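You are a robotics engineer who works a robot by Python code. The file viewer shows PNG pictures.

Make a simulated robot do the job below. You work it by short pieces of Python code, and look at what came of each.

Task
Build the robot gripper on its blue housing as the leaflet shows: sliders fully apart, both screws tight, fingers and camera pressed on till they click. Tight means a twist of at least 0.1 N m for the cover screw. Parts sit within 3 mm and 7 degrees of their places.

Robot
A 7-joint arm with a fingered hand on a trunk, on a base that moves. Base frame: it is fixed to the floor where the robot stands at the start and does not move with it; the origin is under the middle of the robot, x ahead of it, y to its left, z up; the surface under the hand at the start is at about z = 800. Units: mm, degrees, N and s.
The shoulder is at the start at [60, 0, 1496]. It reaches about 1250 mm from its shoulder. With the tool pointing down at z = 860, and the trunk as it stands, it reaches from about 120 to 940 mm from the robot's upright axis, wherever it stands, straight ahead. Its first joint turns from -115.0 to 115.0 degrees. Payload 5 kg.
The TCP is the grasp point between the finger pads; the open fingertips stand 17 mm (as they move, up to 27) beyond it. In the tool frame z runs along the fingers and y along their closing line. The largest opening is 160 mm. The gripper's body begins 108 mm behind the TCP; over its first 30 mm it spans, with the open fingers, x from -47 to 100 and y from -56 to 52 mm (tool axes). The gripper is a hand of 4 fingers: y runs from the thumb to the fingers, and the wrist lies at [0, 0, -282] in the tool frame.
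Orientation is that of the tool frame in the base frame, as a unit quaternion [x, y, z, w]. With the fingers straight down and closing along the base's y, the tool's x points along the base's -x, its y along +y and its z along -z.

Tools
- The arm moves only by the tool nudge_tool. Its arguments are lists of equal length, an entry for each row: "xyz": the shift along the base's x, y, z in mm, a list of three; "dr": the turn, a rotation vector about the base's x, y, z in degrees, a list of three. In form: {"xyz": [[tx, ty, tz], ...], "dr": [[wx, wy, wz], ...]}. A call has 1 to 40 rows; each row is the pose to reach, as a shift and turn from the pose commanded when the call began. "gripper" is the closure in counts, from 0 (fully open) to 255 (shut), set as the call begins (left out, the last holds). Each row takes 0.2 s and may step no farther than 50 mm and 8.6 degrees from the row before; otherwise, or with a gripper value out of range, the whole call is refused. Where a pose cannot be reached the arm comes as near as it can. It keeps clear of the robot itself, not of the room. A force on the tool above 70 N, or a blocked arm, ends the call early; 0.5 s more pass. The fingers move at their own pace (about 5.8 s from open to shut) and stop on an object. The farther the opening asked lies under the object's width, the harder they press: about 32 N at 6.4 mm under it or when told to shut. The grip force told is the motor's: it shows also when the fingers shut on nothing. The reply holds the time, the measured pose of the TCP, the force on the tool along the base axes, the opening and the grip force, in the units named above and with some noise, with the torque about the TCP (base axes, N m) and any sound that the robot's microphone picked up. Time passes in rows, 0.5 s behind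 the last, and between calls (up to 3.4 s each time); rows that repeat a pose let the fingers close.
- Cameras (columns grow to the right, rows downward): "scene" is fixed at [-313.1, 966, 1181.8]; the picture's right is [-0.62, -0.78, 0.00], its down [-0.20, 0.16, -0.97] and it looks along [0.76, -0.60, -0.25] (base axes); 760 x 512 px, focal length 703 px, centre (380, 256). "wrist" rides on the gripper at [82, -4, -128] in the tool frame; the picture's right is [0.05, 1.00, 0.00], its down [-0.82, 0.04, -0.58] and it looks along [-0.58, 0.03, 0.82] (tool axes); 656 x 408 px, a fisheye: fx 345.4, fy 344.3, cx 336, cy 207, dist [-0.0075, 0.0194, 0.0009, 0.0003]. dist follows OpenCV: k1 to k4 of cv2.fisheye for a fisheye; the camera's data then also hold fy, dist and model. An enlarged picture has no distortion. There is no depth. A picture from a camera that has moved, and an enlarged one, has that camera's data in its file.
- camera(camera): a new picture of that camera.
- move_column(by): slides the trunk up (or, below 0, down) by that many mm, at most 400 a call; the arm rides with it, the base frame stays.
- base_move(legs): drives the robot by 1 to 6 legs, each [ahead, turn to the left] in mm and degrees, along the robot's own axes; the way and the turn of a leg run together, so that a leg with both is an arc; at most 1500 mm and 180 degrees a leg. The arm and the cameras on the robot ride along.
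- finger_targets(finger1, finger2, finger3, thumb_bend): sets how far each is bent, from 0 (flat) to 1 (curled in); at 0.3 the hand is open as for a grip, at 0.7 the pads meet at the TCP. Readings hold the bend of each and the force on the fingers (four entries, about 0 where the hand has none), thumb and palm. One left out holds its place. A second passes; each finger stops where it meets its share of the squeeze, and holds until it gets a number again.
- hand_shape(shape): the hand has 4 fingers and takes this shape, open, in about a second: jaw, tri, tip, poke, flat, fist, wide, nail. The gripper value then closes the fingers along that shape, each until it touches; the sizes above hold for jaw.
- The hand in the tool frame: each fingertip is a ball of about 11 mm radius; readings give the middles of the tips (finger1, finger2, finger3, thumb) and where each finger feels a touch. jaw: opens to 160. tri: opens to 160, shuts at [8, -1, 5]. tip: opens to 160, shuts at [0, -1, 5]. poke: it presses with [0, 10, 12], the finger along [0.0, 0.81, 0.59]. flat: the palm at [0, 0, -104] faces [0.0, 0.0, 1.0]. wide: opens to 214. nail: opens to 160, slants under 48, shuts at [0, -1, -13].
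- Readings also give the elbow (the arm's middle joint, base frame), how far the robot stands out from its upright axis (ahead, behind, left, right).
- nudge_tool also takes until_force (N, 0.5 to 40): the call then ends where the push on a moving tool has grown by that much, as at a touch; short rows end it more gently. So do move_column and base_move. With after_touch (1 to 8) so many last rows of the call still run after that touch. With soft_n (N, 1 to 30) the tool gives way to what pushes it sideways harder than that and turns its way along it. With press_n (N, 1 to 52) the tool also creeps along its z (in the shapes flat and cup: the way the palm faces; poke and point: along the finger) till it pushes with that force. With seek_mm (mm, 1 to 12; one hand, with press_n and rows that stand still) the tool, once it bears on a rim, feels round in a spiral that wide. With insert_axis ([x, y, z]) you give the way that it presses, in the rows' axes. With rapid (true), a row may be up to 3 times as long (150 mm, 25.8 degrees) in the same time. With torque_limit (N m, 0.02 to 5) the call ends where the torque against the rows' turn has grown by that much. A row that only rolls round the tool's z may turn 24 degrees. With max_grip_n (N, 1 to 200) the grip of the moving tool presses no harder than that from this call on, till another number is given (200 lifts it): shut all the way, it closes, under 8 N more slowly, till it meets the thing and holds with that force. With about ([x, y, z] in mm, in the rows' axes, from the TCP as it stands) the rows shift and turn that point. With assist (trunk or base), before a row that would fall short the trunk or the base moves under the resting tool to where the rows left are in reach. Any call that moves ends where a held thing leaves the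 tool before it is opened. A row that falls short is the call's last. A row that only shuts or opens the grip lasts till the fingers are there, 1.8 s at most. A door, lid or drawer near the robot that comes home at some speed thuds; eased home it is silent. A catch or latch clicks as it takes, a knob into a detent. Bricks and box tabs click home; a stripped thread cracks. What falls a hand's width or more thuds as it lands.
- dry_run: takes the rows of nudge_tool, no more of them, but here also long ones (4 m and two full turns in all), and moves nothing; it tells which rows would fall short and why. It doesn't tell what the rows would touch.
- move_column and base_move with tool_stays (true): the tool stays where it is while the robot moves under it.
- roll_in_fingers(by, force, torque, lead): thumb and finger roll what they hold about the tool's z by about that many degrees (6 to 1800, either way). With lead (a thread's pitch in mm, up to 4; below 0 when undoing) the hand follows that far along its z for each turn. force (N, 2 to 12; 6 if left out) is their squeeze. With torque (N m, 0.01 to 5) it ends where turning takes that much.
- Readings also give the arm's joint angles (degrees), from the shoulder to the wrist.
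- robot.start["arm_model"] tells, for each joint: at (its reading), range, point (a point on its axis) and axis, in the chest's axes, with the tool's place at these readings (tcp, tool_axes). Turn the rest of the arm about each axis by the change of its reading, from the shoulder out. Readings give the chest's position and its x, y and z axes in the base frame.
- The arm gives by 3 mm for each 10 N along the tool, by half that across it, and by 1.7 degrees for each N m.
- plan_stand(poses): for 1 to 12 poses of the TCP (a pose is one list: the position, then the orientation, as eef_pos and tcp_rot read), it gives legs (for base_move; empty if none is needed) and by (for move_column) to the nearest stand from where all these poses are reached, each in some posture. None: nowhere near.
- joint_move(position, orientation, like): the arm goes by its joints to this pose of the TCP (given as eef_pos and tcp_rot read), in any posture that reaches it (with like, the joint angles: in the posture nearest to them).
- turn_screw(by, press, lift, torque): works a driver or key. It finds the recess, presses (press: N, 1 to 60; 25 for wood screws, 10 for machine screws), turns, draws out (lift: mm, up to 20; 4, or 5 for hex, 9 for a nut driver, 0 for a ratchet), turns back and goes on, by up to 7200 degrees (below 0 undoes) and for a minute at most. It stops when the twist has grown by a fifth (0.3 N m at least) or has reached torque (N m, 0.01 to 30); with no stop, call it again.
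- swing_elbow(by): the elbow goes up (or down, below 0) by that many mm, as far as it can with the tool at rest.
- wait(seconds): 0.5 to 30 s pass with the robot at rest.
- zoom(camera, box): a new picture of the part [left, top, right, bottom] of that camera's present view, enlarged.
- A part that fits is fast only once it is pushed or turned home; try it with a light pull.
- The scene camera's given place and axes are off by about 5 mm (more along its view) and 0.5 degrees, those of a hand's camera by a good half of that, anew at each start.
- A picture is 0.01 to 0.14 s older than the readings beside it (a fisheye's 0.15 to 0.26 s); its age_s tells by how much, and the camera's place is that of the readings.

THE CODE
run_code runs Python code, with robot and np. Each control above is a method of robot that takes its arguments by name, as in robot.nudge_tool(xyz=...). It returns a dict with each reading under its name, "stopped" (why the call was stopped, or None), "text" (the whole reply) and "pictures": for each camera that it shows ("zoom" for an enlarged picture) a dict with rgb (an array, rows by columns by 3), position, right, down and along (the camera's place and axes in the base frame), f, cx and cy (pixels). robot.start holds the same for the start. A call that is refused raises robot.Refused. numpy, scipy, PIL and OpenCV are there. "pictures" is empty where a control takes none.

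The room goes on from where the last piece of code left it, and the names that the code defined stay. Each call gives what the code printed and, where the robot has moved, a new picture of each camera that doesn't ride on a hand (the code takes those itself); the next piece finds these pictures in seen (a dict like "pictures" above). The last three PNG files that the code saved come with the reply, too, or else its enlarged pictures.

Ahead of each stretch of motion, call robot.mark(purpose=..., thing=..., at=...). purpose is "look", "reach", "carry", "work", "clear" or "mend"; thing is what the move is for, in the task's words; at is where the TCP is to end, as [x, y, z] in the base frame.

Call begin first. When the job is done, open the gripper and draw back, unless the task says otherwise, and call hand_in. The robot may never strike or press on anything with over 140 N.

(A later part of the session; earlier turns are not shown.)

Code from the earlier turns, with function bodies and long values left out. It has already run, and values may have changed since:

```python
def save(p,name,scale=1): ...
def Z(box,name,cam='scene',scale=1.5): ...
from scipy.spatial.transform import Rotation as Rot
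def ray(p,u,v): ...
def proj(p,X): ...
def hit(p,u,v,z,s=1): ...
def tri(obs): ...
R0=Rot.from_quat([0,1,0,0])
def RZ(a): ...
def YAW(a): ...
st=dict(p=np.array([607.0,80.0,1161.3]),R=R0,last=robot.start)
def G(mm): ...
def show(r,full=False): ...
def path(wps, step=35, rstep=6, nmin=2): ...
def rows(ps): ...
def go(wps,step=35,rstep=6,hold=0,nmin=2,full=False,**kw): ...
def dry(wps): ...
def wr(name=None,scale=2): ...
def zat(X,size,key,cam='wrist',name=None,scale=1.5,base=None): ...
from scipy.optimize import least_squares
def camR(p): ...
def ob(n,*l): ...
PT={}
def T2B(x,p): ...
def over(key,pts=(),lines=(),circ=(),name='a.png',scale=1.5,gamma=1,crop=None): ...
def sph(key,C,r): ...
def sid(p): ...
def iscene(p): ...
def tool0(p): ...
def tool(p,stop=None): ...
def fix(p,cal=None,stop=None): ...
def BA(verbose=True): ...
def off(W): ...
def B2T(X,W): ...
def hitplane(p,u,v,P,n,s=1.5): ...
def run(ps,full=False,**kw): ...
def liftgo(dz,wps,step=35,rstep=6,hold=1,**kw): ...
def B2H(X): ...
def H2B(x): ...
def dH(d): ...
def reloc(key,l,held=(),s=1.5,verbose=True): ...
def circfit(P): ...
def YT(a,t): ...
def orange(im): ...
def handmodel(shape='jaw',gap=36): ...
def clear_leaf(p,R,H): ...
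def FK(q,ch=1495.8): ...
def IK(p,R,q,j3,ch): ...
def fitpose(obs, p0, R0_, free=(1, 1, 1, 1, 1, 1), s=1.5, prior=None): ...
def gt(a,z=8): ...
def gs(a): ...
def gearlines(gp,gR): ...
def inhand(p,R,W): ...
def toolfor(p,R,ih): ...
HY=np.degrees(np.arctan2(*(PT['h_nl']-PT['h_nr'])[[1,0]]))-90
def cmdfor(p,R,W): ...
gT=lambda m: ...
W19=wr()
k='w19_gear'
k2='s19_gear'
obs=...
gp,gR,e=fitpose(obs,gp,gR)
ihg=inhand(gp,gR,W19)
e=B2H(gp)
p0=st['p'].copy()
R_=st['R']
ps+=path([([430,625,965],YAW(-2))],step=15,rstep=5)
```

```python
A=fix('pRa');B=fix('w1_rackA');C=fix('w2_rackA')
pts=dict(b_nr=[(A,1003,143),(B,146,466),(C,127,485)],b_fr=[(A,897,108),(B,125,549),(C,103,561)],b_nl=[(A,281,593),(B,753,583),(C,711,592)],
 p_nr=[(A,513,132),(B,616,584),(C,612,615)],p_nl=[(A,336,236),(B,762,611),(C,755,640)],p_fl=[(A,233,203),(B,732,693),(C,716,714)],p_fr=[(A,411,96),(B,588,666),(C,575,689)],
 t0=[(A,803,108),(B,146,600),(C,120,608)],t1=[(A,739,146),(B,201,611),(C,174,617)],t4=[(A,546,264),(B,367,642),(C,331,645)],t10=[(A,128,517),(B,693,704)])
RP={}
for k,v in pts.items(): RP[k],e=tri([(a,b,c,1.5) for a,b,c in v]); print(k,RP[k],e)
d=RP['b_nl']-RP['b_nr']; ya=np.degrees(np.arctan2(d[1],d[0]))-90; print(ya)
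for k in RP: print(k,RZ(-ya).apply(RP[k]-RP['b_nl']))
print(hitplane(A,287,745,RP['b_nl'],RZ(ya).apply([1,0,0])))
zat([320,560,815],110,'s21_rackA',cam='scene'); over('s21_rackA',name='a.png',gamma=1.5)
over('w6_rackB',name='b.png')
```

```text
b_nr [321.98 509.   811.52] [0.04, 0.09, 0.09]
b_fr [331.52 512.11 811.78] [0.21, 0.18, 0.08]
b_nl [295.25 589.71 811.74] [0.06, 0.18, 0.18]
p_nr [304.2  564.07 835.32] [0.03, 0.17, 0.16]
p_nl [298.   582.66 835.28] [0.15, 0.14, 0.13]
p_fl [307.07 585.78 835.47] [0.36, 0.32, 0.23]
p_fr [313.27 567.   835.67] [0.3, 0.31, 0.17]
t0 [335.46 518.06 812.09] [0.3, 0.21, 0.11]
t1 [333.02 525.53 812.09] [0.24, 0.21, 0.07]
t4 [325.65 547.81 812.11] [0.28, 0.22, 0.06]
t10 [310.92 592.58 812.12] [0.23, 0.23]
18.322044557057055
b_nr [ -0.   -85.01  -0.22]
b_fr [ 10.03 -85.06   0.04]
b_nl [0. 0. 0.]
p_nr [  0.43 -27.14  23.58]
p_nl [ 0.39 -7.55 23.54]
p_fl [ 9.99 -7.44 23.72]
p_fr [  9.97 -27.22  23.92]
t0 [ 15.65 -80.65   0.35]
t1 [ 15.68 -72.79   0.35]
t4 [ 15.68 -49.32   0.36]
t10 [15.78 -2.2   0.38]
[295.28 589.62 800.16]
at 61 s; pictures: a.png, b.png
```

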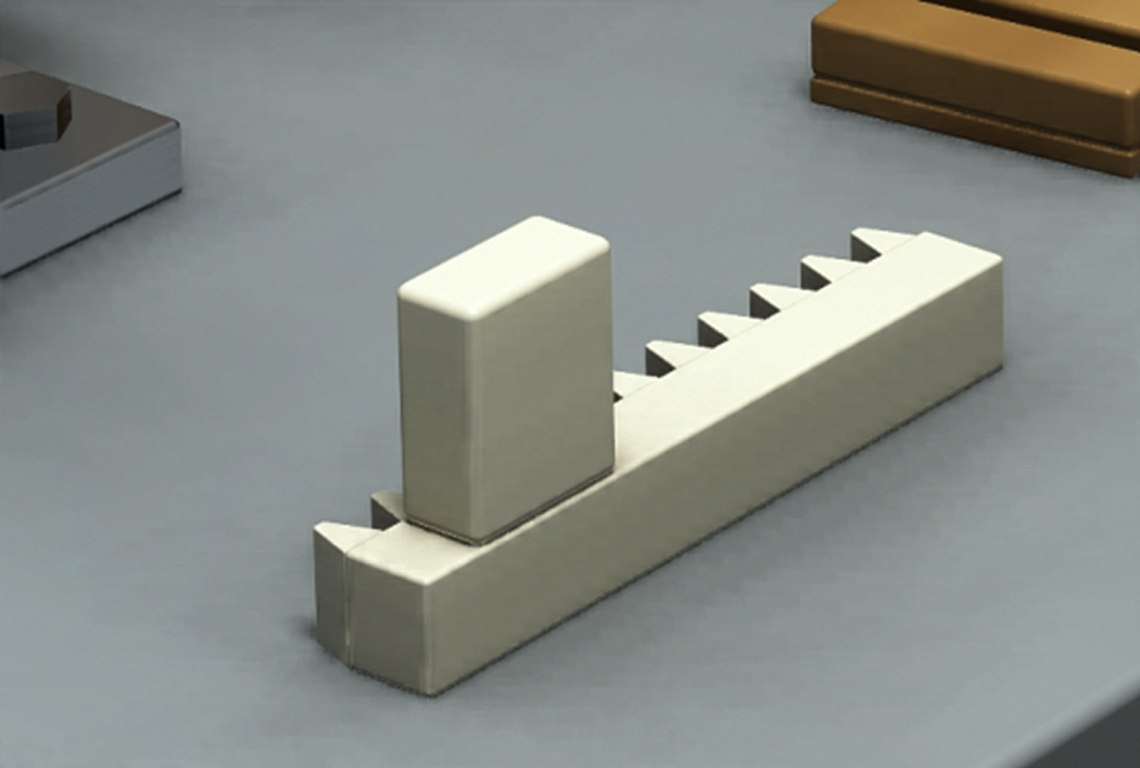

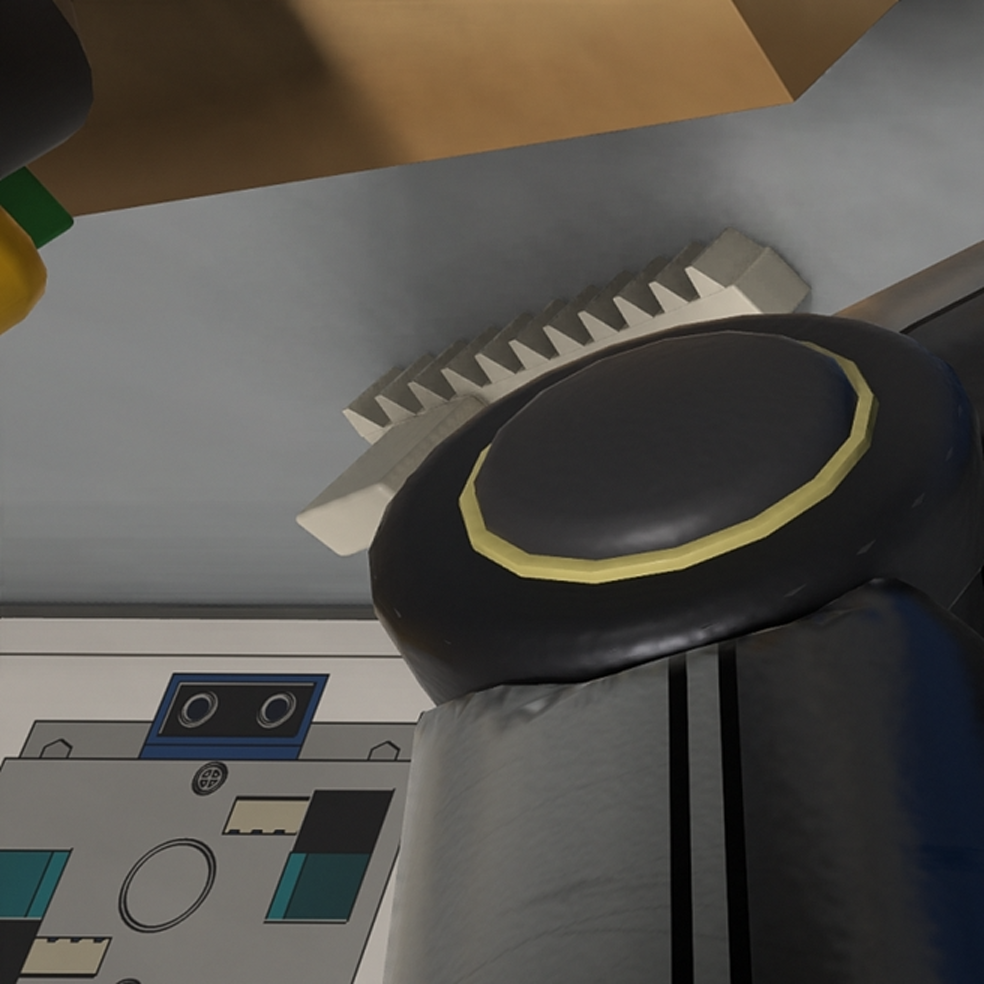

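```python
RM=dict(b_nr=[-5.2,-67.7,11.7],b_fr=[4.85,-67.7,11.8],b_nl=[-5.2,17.33,11.7],b_fl=[4.85,17.33,11.8],p_nr=[-4.8,-9.8,35.4],p_nl=[-4.8,9.8,35.4],p_fl=[4.8,9.85,35.5],p_fr=[4.8,-9.85,35.6],
 c_nr=[-5.2,-67.7,0.3],c_nl=[-5.2,17.33,0.2],c_fr=[4.85,-67.7,0.3],c_fl=[4.85,17.33,0.3])
for i in range(11): RM['t%d'%i]=[10.5,-63.32+7.846*i,12.05]; RM['u%d'%i]=[10.5,-63.32+7.846*i,0.05]
def box(x0,x1,y0,y1,z0,z1):
    c=[(x0,y0),(x1,y0),(x1,y1),(x0,y1),(x0,y0)]
    return [[(x,y,z) for x,y in c] for z in (z0,z1)]+[[(x,y,z0),(x,y,z1)] for x,y in c[:4]]
def place(L,p,R): return [p+R.apply(np.array(l,float)) for l in L]
RL=box(-5.3,4.9,-67.8,17.4,0,12)+box(-5,5,-10,10,12,36)+[[(4.9,RM['t%d'%i][1]-2.6,12),(10.5,RM['t%d'%i][1]-.5,12),(10.5,RM['t%d'%i][1]+.5,12),(4.9,RM['t%d'%i][1]+2.6,12)] for i in range(11)]
def O(k,M,**kw): return [(k,M[n_],u,v) for n_,(u,v) in kw.items()]
oA=O('s21_rackA',RM,b_nr=(1002,256),b_fr=(925,232),b_nl=(427,583),p_nr=(610,241),p_nl=(470,317),p_fl=(396,289),p_fr=(537,214),t0=(856,230),t4=(650,343),t10=(319,523),c_nl=(432,696),c_nr=(1002,367))
rp,rR,e=fitpose(oA,[312,580,800.1],RZ(15),(1,1,0,0,0,1)); ya=rR.as_rotvec(degrees=True)[2]; print(rp,ya,e)
robot.mark(purpose='reach',thing='near slider',at=[float(rp[0]),float(rp[1]),833])
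r=go([([360,598,940],YAW(ya-4)),(rp+[-1.5,0,72],YAW(ya))],step=28,hold=3,gripper=G(36))
W22=wr('a.png'); print(tool(W22)[0])
zat(rp+rR.apply([0,-22,15]),110,'w22_rack'); over('w22_rack',name='b.png',gamma=1.5,lines=place(RL,rp,rR))
```

```text
[312.58 576.79 800.1 ] 15.64158675841068 [0.23 0.15 0.13 0.25 0.18 0.19 0.13 0.23 0.16 0.25 0.22 0.57]
t 63.7 cmd [311.08 576.79 872.1 ] meas [310.9, 576.2, 872.9] rerr [-0.1  -0.13 -0.24] F [-0.1, 0.7, 0.2] T [0.03, -0.03, -0.03] gap 36.8 grip 0.0 stop None
   {'mean force': [0.24, 0.37, 0.05], "joints allow a turn about the tool's z of": [260.0, -190.0]}
[313.07 578.33 872.35]
at 64 s; pictures: scene, a.png, b.png
```

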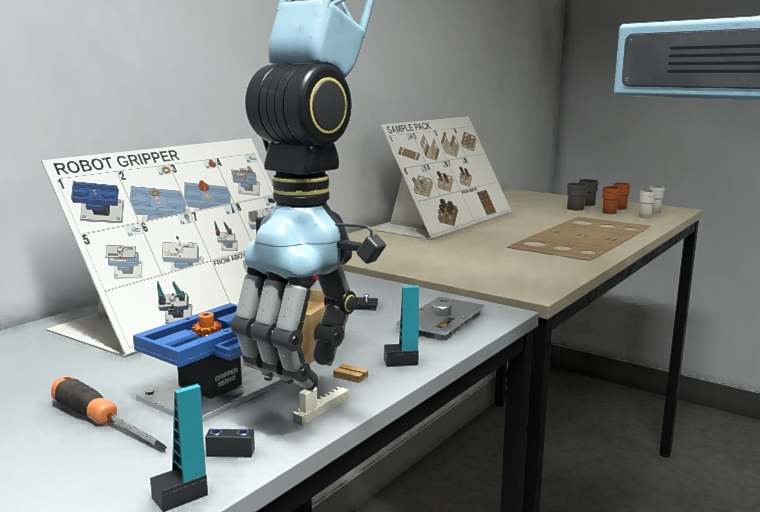

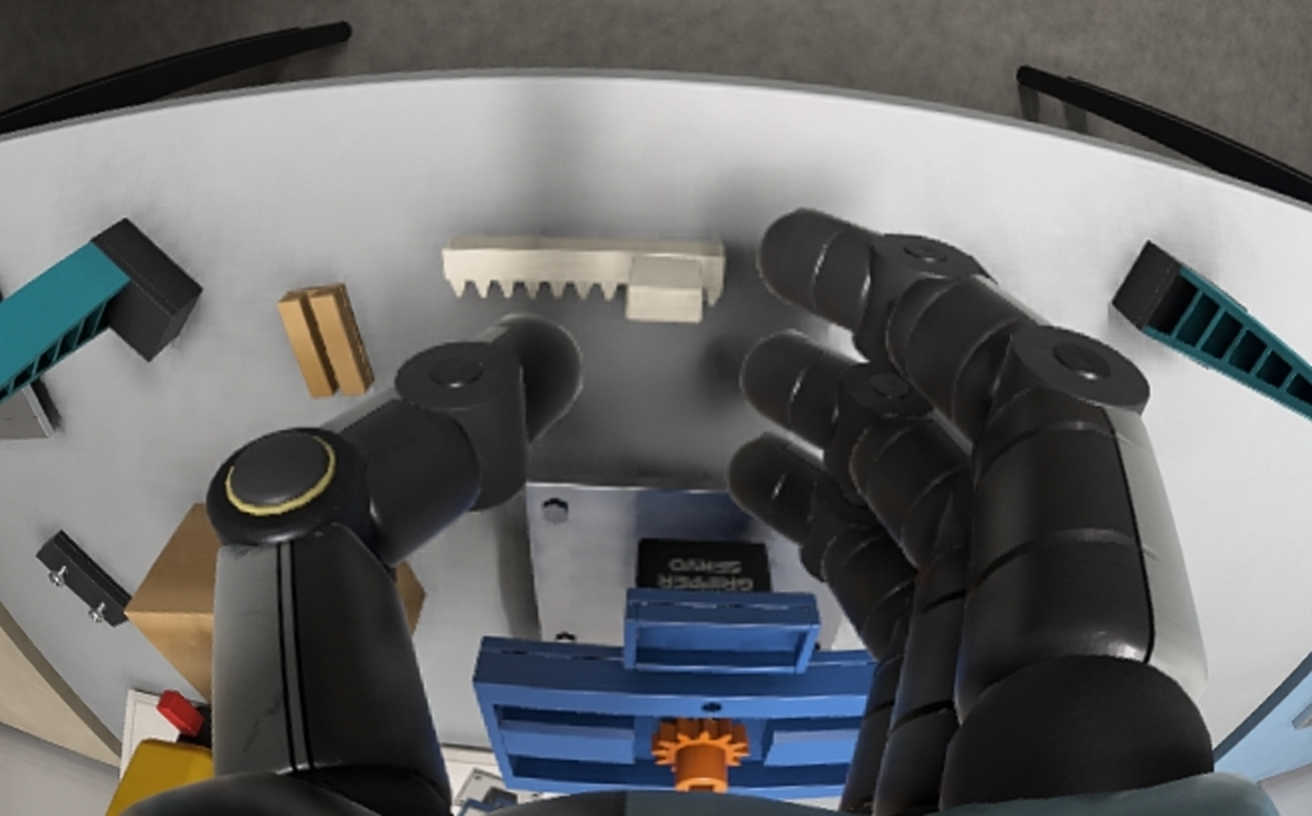

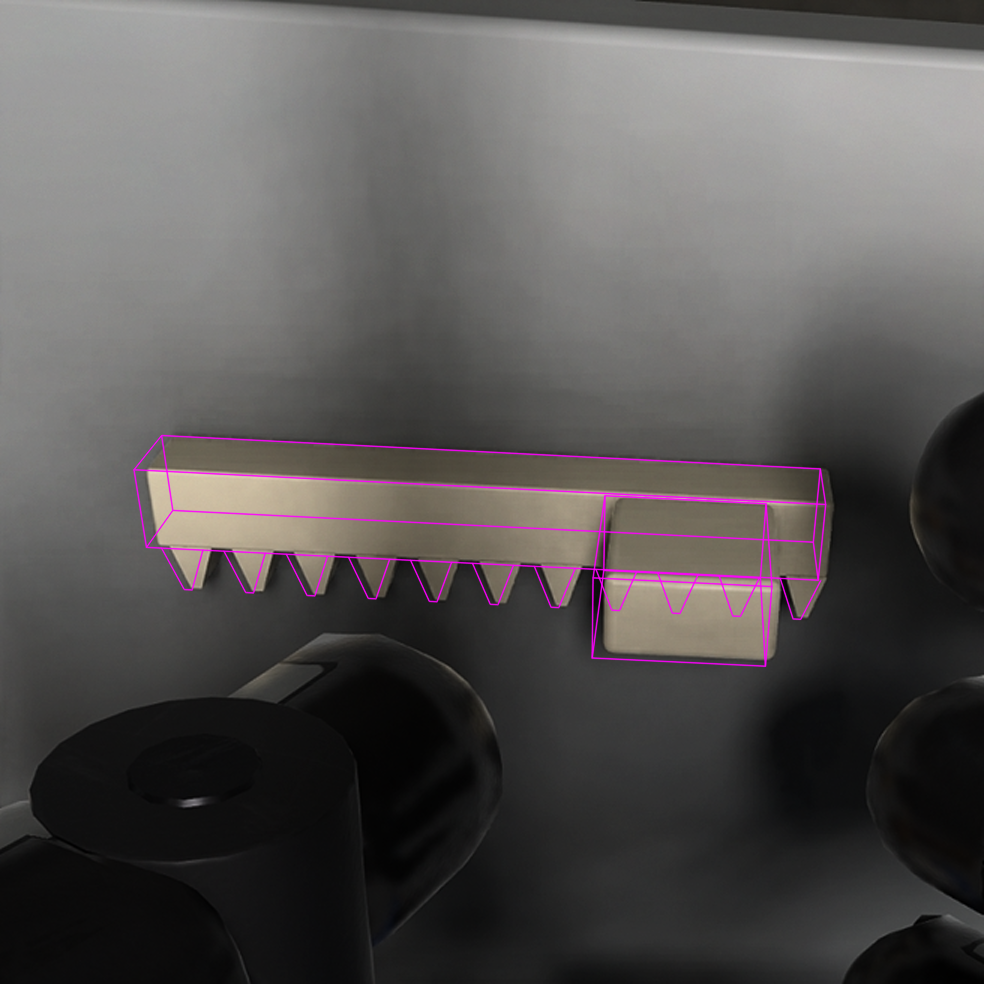

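```python
def M2B(M,p,R,**kw): return [(p+R.apply(M[n_]),u,v) for n_,(u,v) in kw.items()]
reloc('w22_rack',M2B(RM,rp,rR,b_nr=(147,471),b_fr=(158,545),t0=(197,587),t4=(440,600),t10=(804,616),b_nl=(834,506),p_nr=(605,576),p_nl=(779,582),p_fl=(775,658),p_fr=(604,652)))
zat([258,738,830],110,'w22_fingA'); zat([370,390,830],110,'w22_fingB')
R=YAW(ya); pt=rp+[0,0,34.5]-R.apply([0,-.5,0])
r=go([cmdfor(pt,R,W22)],step=9,gripper=G(29),hold=1)
r=run([(st['p'].copy(),st['R'])]*2,gripper=G(14),max_grip_n=20); print(r['finger forces'],r['fingertips'])
W23=wr(); print(tool(W23)[0])
zat(rp+rR.apply([0,-22,15]),110,'w23_rack'); over('w23_rack',name='a.png',gamma=.8)
zat([320,560,815],110,'s23_rack',cam='scene'); over('s23_rack',name='b.png',gamma=.8,lines=place(RL,rp,rR))
```

```text
reloc [ 0.32 -1.06  0.74  0.03  0.05 -0.02] res [0.31 0.03 0.21 0.28 0.19 0.44 0.1  0.17 0.31 0.09] tool [313.39 577.26 873.09] cmd-tool [-2.31 -0.47 -0.99]
t 65.3 cmd [310.14 576.8  833.61] meas [309.1, 576.3, 834.1] rerr [-0.26  0.08  0.05] F [0.0, -0.1, -0.6] T [0.0, 0.0, 0.0] gap 29.4 grip 0.0 stop None
   {"joints allow a turn about the tool's z of": [270.0, -190.0]}
t 67.0 cmd [310.14 576.8  833.61] meas [309.0, 576.4, 834.6] rerr [-0.13 -0.02  0.05] F [0.8, -0.4, 1.3] T [0.03, -0.01, 0.05] gap 13.9 grip 5.1 stop None
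   {'mean force': [0.05, -0.1, 0.81], 'touch': [None, [0.2, 12.4, 6.3], None, [0.2, -7.1, 4.1]], "joints allow a turn about the tool's z of": [270.0, -190.0]}
[0.1, 4.8, 0.1, 0.0, 5.0, 0.0] [[30.1, 11.3, 3.9], [0.1, 22.2, 6.5], [-30.4, 10.6, 3.9], [0.2, -16.7, 2.7]]
[311.57 576.33 835.03]
at 67 s; pictures: scene, a.png, b.png
```

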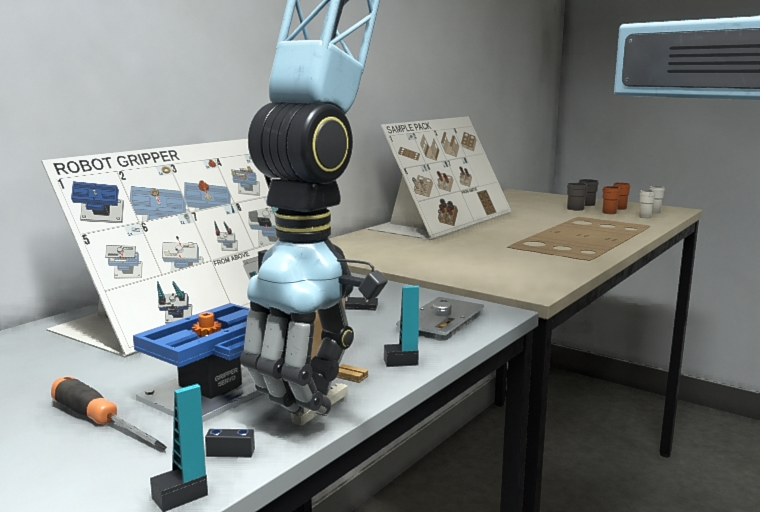

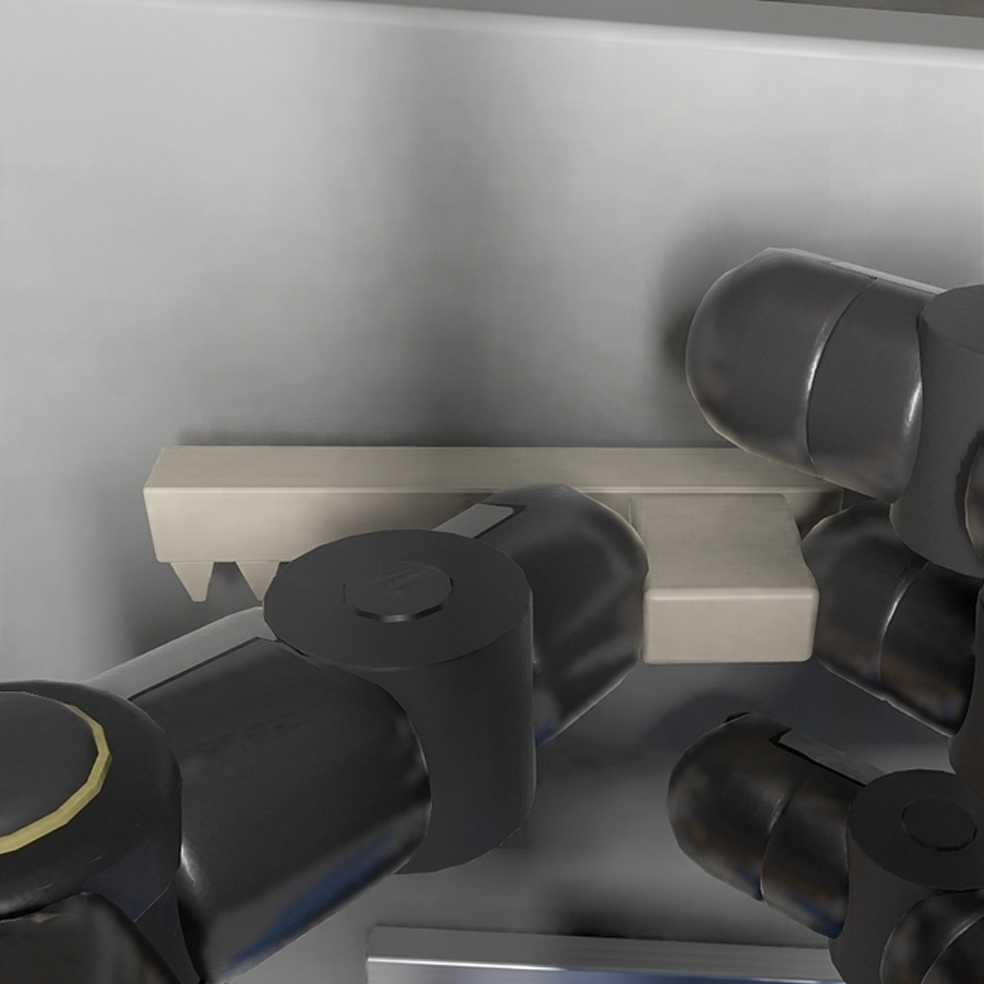

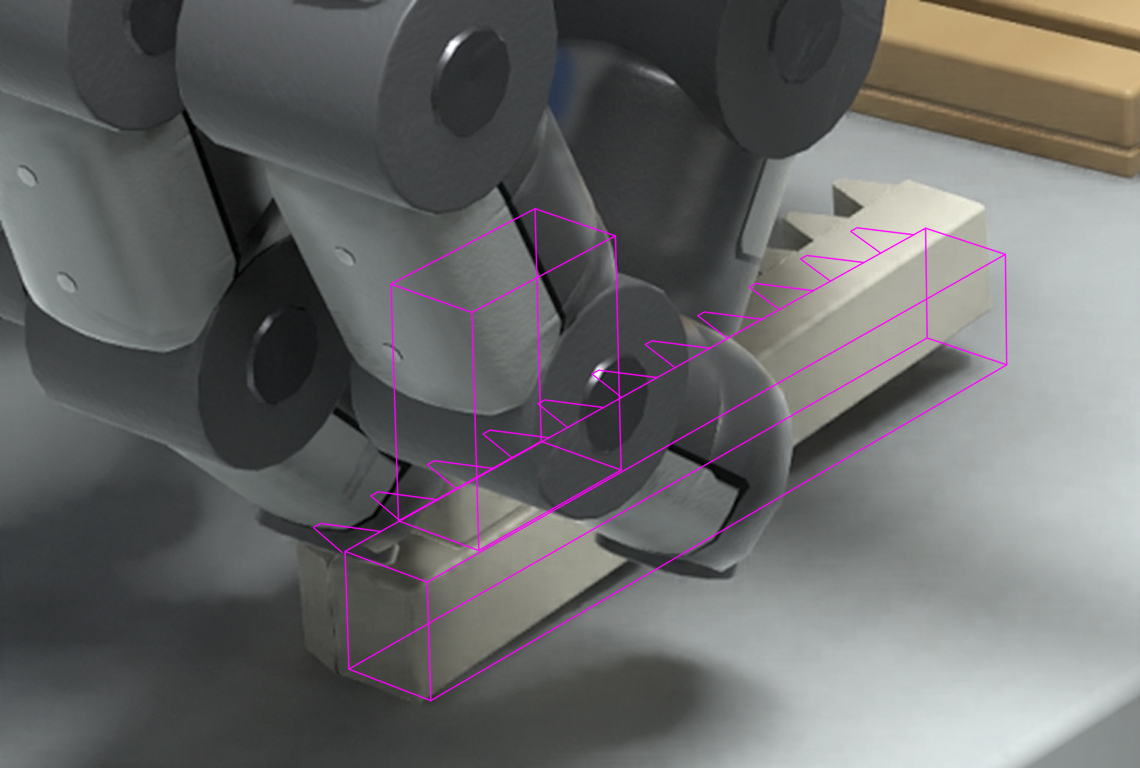

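```python
robot.mark(purpose='carry',thing='near slider',at=[float(x) for x in H2B([-23.2,49,22])])
ih0=(np.array([0,0.5,34.]),R0.inv()*Rot.from_euler('x',-5.5,degrees=True))
pt,Rt=toolfor(H2B([-23.2,51.5,10]),RZ(HY),ih0); print(pt)
r=liftgo([0,0,0,3,10],[([305,590,930],YAW(ya)),([345,630,960],Rt),(pt+[-8,-5,18],Rt),(pt+[-2,-.5,-.7],Rt)],step=28,hold=4,gripper=255,max_grip_n=18); print(r['finger forces'],r['fingertips'])
W24=wr('c.png'); print(tool(W24)[0])
zat(H2B([-20,25,15]),115,'w24_rack'); over('w24_rack',name='a.png',gamma=.9)
zat(H2B([-23,25,15]),130,'s24_rack',cam='scene'); over('s24_rack',name='b.png',gamma=.9)
```

```text
[412.75 674.68 932.75]
t 71.6 cmd [410.75 674.18 932.05] meas [411.5, 672.5, 932.6] rerr [ 0.15  0.11 -0.13] F [0.0, 0.0, -0.2] T [0.02, 0.01, -0.02] gap 7.9 grip 17.9 stop None
   {'mean force': [0.05, 0.31, -0.57], 'touch': [None, [0.0, 12.5, 6.8], None, [0.1, -6.1, 4.4]], "joints allow a turn about the tool's z of": [260.0, -170.0]}
[0.0, 11.8, 0.1, 0.1, 11.9, 0.0] [[29.7, 5.2, 3.2], [-0.1, 20.9, 7.3], [-30.3, 5.4, 3.0], [-0.4, -15.2, 4.6]]
[413.22 673.35 932.27]
at 72 s; pictures: scene, c.png, a.png, b.png
```

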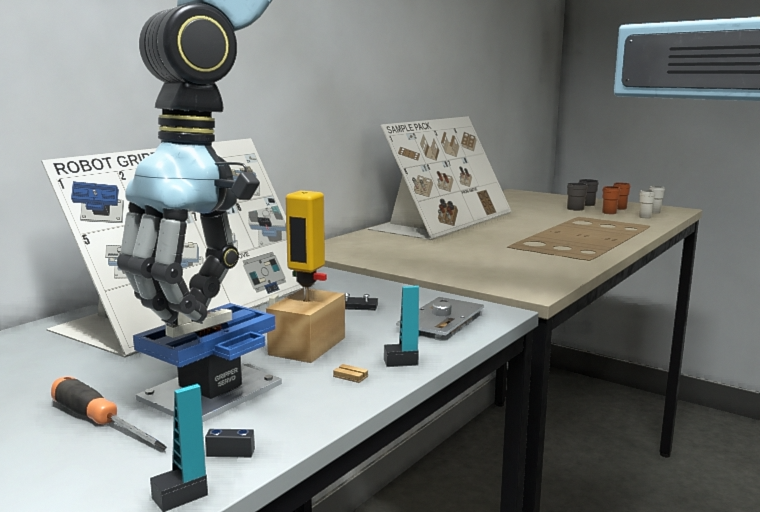

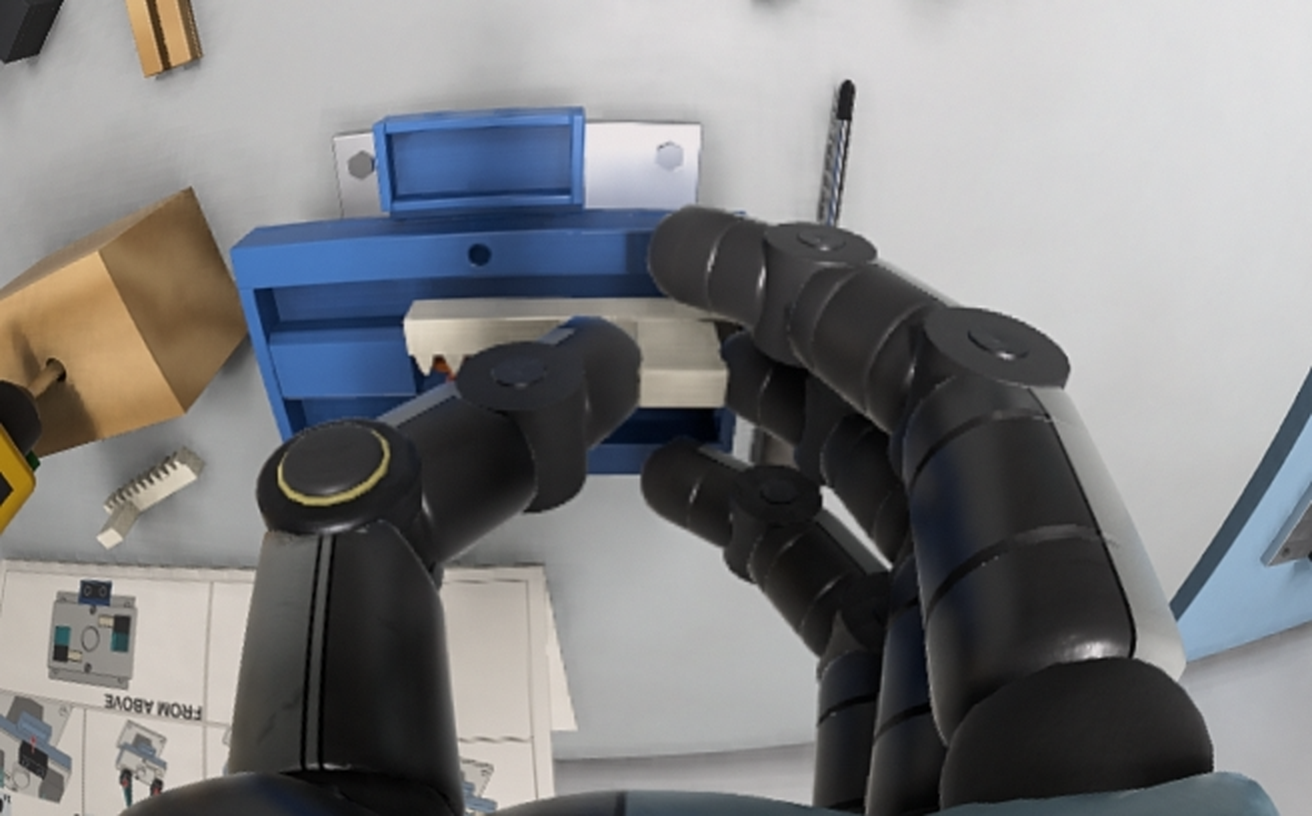

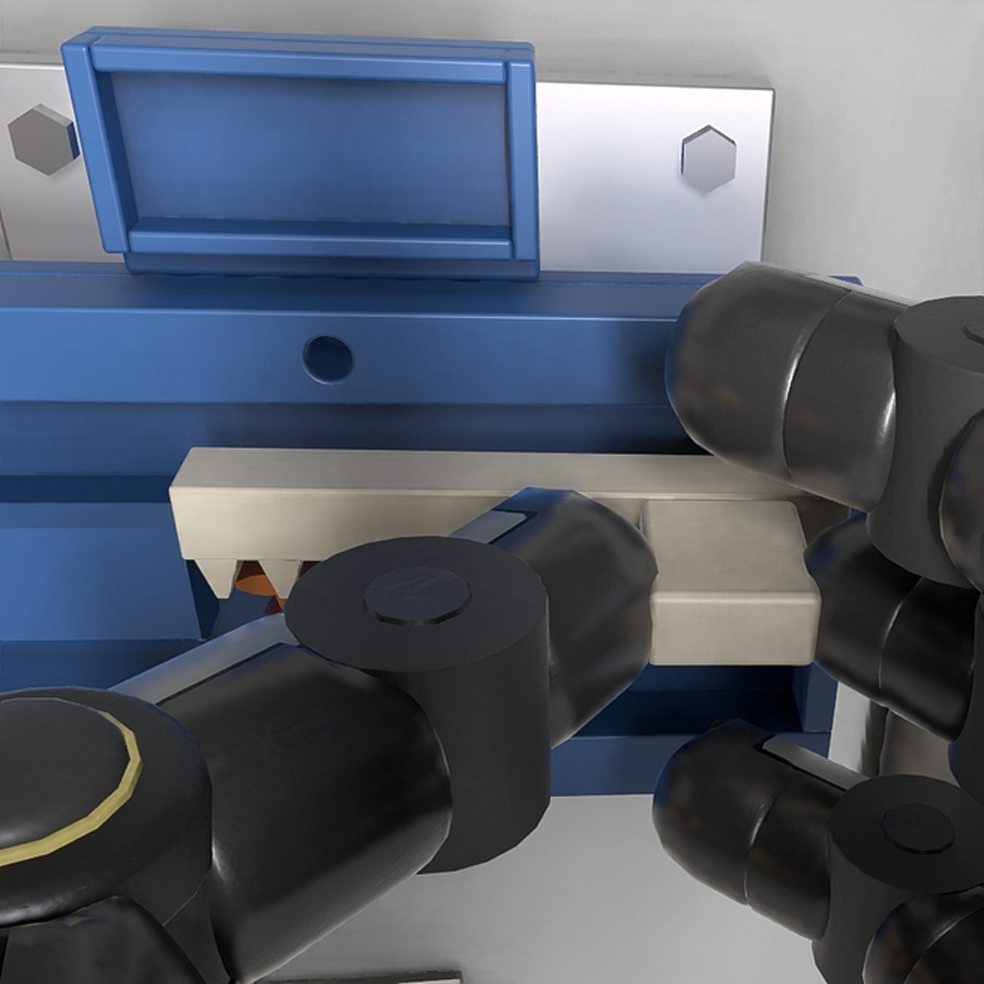

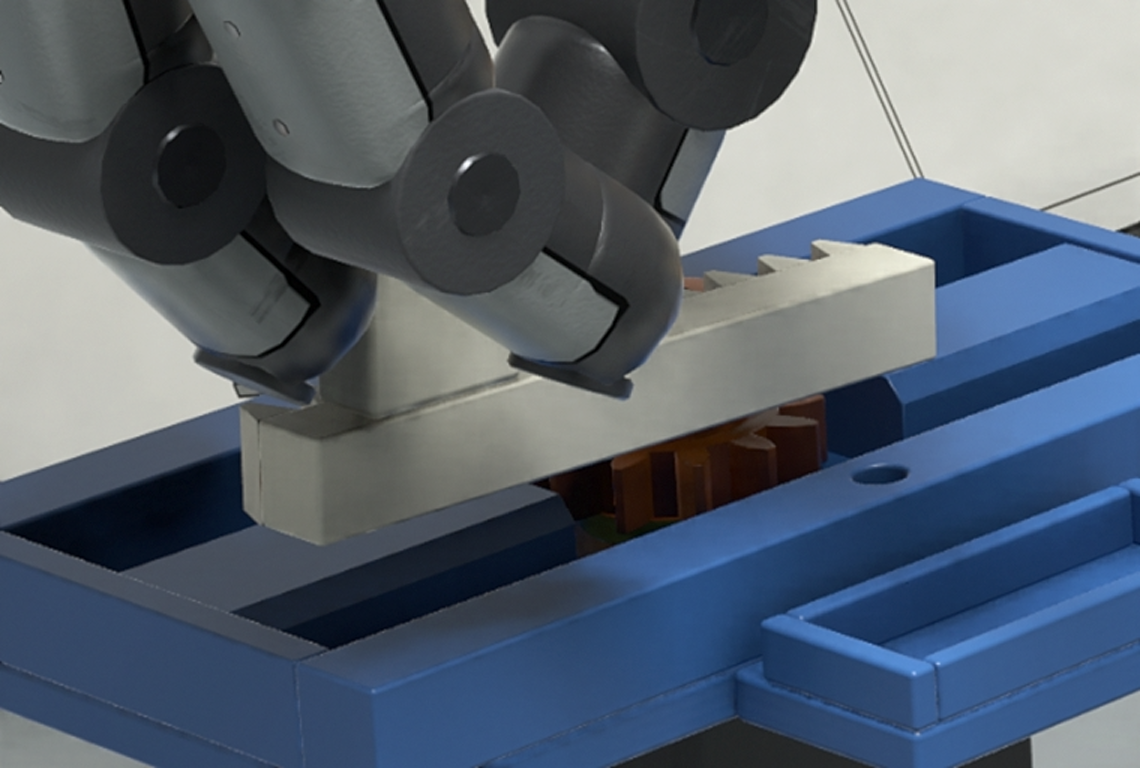

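```python
zat(H2B([-15,-50,0]),90,'w24_R'); over('w24_R',name='a.png',gamma=.8,pts=[PT[n_] for n_ in ('h_near','h_nr','pk_nr','bolt','blkR_f','bl_bl')])
zat([628,450,815],130,'w24_rackB'); over('w24_rackB',name='b.png')
reloc('w24_rack',[('h_near',329,360),('pk_nr',61,44),('pk_nl',536,62),('bolt',40,143),('blkR_f',203,639)])
o=O('w24_rack',RM,b_nr=(169,487),b_fr=(182,558),t0=(224,598),c_nr=(190,448),p_nr=(651,595),p_nl=(820,596),p_fl=(812,664),p_fr=(648,663))+O('s24_rack',RM,b_nr=(934,260),b_fr=(876,242),t0=(814,241),t1=(761,256),t2=(708,272),b_nl=(321,439),c_nl=(323,545),c_nr=(936,355),t10=(244,404),u10=(247,510))
rp,rR,e=fitpose(o,H2B([-23.2,51.5,10]),RZ(HY)); print(B2H(rp),(RZ(-HY)*rR).as_euler('ZYX',degrees=True),e)
ih=inhand(rp,rR,W24); print(ih[0],(R0*ih[1]).as_euler('ZYX',degrees=True))
```

```text
reloc [ 0.52 -0.56  1.27  0.15 -0.03  0.05] res [0.09 0.07 0.27 0.27 0.34] tool [413.74 672.8  933.54] cmd-tool [-2.99  1.38 -1.49]
[-21.1   50.64   9.49] [-0.22 -0.4   1.87] [0.54 0.63 0.63 0.87 0.65 0.39 0.43 0.66 0.17 0.23 0.49 0.42 0.46 0.59 0.29 0.24 0.07 0.28]
[-1.51  1.44 35.43] [-0.08 -0.23 -3.87]
at 72 s; pictures: a.png, b.png
```

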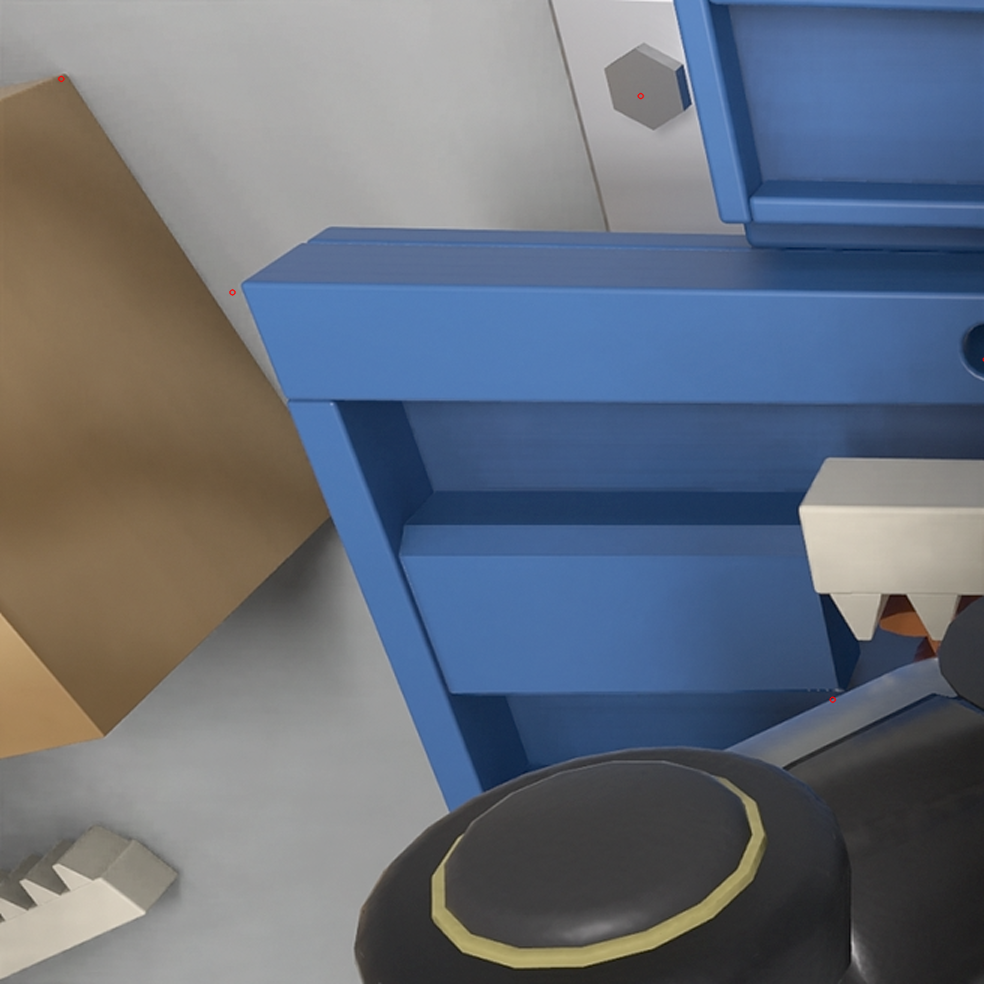

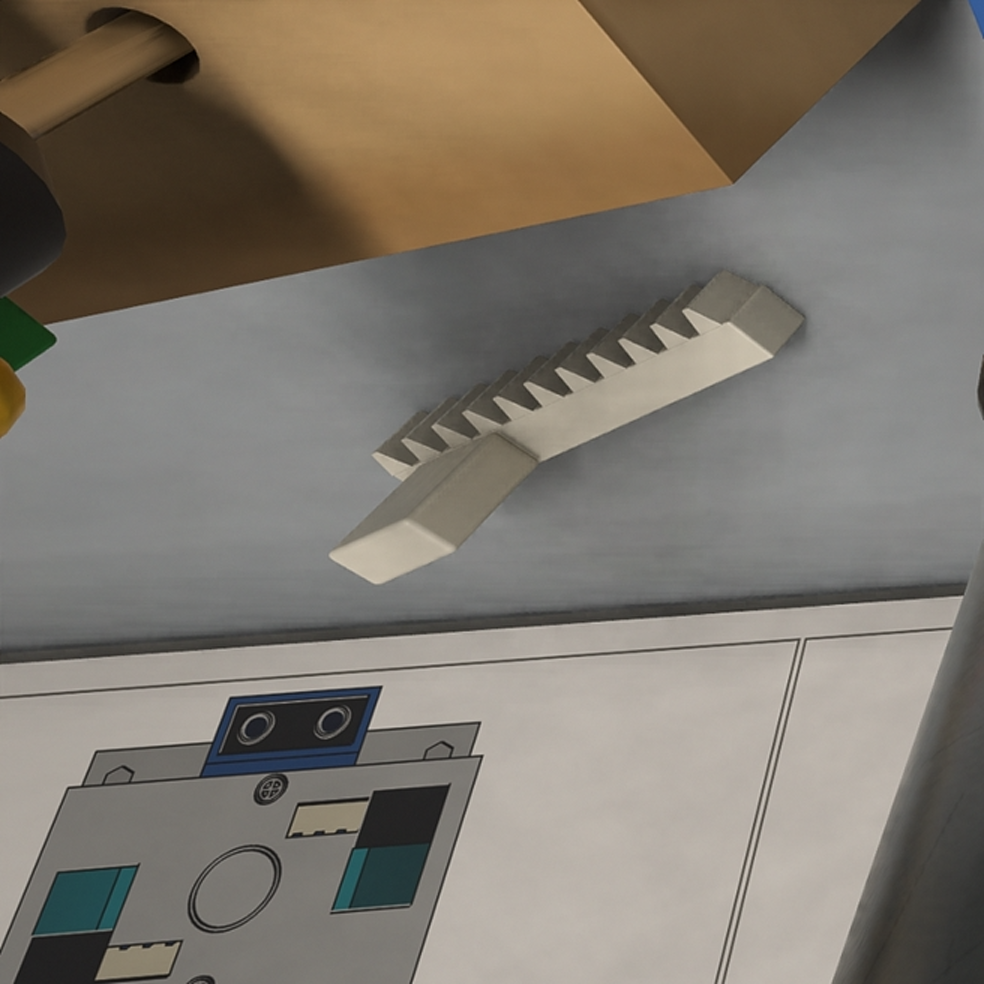

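```python
import inspect
def obs_add(k,**kw):
    for n_,(u,v) in kw.items(): ob(n_,(k,u,v,1.5))
obs_add('w24_rack',h_near=(329,360),pk_nr=(61,44),pk_nl=(536,62),r24a=(169,487),r24b=(182,558),r24c=(224,598),r24d=(190,448))
obs_add('s24_rack',r24a=(934,260),r24b=(876,242),r24c=(814,241),r24d=(936,355),h_near=(880,474),h_nl=(373,690),pk_nl=(917,679))
obs_add('w24_R',h_nr=(241,285),bolt=(641,91),bl_bl=(66,74),bl_tfl=(105,736),blkR_f=(839,690))
obs_add('w19_h',h_near=(420,373),h_nl=(828,103),h_nr=(89,520),h_fl=(913,493),pk_nr=(159,256)); obs_add('w19_gear',h_near=(263,98),blkR_n=(196,429),blkR_c=(183,396))
BA(['h_near','h_far','h_nl','h_nr','pk_nl','pk_nr','bolt','r24a','r24b','r24c','r24d','blkR_f'])
HC=(PT['h_near']+PT['h_far'])/2; HY=np.degrees(np.arctan2(*(PT['h_nl']-PT['h_nr'])[[1,0]]))-90; print(HC,HY)
rp,rR,e=fitpose(o,H2B([-23.2,51.5,10]),RZ(HY)); print(B2H(rp),(RZ(-HY)*rR).as_euler('ZYX',degrees=True),e)
ih=inhand(rp,rR,W24); print(ih[0],(R0*ih[1]).as_euler('ZYX',degrees=True))
for sub in (o[:8],o[8:]):
    a,b,e=fitpose(sub,rp,rR); print(B2H(a),(RZ(-HY)*b).as_euler('ZYX',degrees=True),e,inhand(a,b,W24)[0])
```

```text
cost 50.6 {'scene': array([-0.84, -3.24, -5.91, -0.09, -0.22, -0.1 ]), 'wrist': array([ 1.53,  0.35, -0.58,  0.16,  0.04, -0.18])} sd [1.63 1.72 1.44 0.1  0.1  0.1  0.43 0.46 0.73 0.11 0.09 0.08]
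 stop [ 336.7  642.2 1056.7] [ 0.01 -0.37 -0.53 -0.06  0.02  0.05]
 stop [ 338.3  647.6 1027.2] [-0.65  0.16  0.16 -0.02  0.02  0.03]
h_near [412.79 625.11 889.22] [('pSh', 0.15), ('w1_hous', 0.08), ('w6_P', 0.11), ('s6_shaft', 0.02), ('w16_h', 0.05), ('w24_rack', 0.08), ('s24_rack', 0.1), ('w19_h', 0.22), ('w19_gear', 0.07)]
h_far [481.53 643.64 889.23] [('w6_shaft', 0.01), ('s6_shaft', 0.08), ('pSh', 0.02)]
h_nl [387.35 695.76 889.2 ] [('pH', 0.51), ('w1_hous', 0.3), ('w6_L', 0.11), ('w16_h', 0.1), ('s24_rack', 0.04), ('w19_h', 0.1)]
h_nr [426.07 551.47 889.14] [('pH', 0.38), ('w1_hous', 0.25), ('w2_bl', 0.14), ('w6_R', 0.13), ('w16_h', 0.09), ('w24_R', 0.04), ('w19_h', 0.07)]
pk_nl [370.29 642.75 883.11] [('w6_P', 0.03), ('pH', 0.63), ('w24_rack', 0.19), ('s24_rack', 0.67)]
pk_nr [384.83 588.96 882.9 ] [('w6_P', 0.14), ('pH', 0.23), ('w16_h', 0.09), ('w24_rack', 0.03), ('w19_h', 0.21)]
bolt [420.45 567.28 812.88] [('pW2', 0.13), ('pH', 0.32), ('w1_hous', 0.43), ('w6_R', 0.14), ('w24_R', 0.31)]
r24a [426.43 610.34 907.76] [('w24_rack', 0.03), ('s24_rack', 0.18)]
r24b [436.26 612.78 907.8 ] [('w24_rack', 0.03), ('s24_rack', 0.14)]
r24c [440.95 618.46 907.88] [('w24_rack', 0.0), ('s24_rack', 0.02)]
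r24d [426.71 610.39 896.14] [('w24_rack', 0.07), ('s24_rack', 0.39)]
blkR_f [462.57 613.75 888.48] [('w6_R', 0.08), ('s6_shaft', 0.39), ('w16_gear', 0.18), ('w24_R', 0.21)]
[447.16 634.37 889.23] 15.020825663384429
[-21.26  50.79   9.51] [-0.19 -0.4   1.86] [0.48 0.57 0.58 0.83 0.67 0.34 0.39 0.67 0.16 0.23 0.49 0.42 0.47 0.57 0.29 0.22 0.06 0.26]
[-0.92  1.37 34.5 ] [ 0.03 -0.26 -3.78]
[-20.42  50.16   7.88] [-1.1  -0.24 -0.33] [0.06 0.1  0.03 0.11 0.11 0.09 0.06 0.18] [-1.76  0.59 36.06]
[-21.8   51.2    9.89] [-0.25  0.6   2.26] [0.09 0.14 0.08 0.09 0.22 0.27 0.13 0.2  0.11 0.22] [-0.38  1.81 34.17]
at 72 s; pictures: none, as the robot has not moved
```

```python
def fitpose(obs,p0,R0_,free=(1,1,1,1,1,1),s=1.5,prior=None,edges=()):
    F={k:fix(k) for k,_,_,_ in list(obs)+list(edges)}; rays=[ray(F[k],u/s,v/s) for k,_,u,v in obs]; M=np.array([m for _,m,_,_ in obs],float).reshape(-1,3); fr=np.array(free,bool)
    O_=np.array([a for a,b in rays]).reshape(-1,3); D=np.array([b for a,b in rays]).reshape(-1,3); er=[(np.array(m,float),)+ray(F[k],u/s,v/s) for k,m,u,v in edges]
    def pose(y):
        x=np.zeros(6); x[fr]=y; return np.array(p0)+x[:3],Rot.from_rotvec(x[3:],degrees=True)*R0_,x
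    def res(y):
        p,R,x=pose(y); w=p+M@R.as_matrix().T-O_; e=list((w-D*np.sum(w*D,1)[:,None]).ravel())
        for m,o_,d in er:
            a,b=p+R.apply(m); nn=np.cross(b-a,d); e.append((a-o_)@nn/np.linalg.norm(nn))
        return np.array(e) if prior is None else np.r_[e,x/np.array(prior)*.12]
    q=least_squares(res,np.zeros(fr.sum())); p,R,_=pose(q.x); m=3*len(M)
    return p,R,np.r_[np.linalg.norm(q.fun[:m].reshape(-1,3),axis=1),q.fun[m:m+len(er)]]
def rep(p,R,e=None): print(B2H(p),(RZ(-HY)*R).as_euler('ZYX',degrees=True),'' if e is None else e)
ed=[('w24_rack',(RM['c_nr'],RM['c_nl']),712,456),('w24_rack',(RM['b_nr'],RM['b_nl']),800,496)]
rp,rR,e=fitpose(o[:4]+o[8:],rp,rR,edges=ed); rep(rp,rR,e)
ih=inhand(rp,rR,W24)
over('w24_rack',name='c.png',lines=place(RL,rp,rR))
pt,Rt=toolfor(H2B([-23.2,51.5,2]),RZ(HY),ih)
r=go([cmdfor(pt,Rt,W24)],step=4,rstep=1,hold=3)
W25=wr(); print(tool(W25)[0])
zat(H2B([-20,20,10]),120,'w25_rack'); over('w25_rack',name='a.png',gamma=.9)
zat(H2B([-23,25,8]),120,'s25_rack',cam='scene'); over('s25_rack',name='b.png',gamma=.9)
```

```text
[-20.94  50.31   9.37] [-0.08  0.14  2.17] [ 0.11  0.24  0.25  0.49  0.11  0.07  0.17  0.13  0.22  0.35  0.38  0.17  0.24  0.45 -0.36 -0.54]
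t 73.2 cmd [407.85 675.97 924.81] meas [406.8, 677.2, 926.4] rerr [-0.01  0.05 -0.23] F [0.4, 0.9, -0.5] T [0.03, -0.01, 0.04] gap 6.1 grip 18.1 stop None
   {'mean force': [0.11, -0.1, -0.43], 'touch': [None, [0.1, 13.9, 7.4], None, [0.0, -5.2, 4.5]], "joints allow a turn about the tool's z of": [260.0, -170.0]}
[409.48 676.07 925.65]
at 73 s; pictures: scene, c.png, a.png, b.png
```

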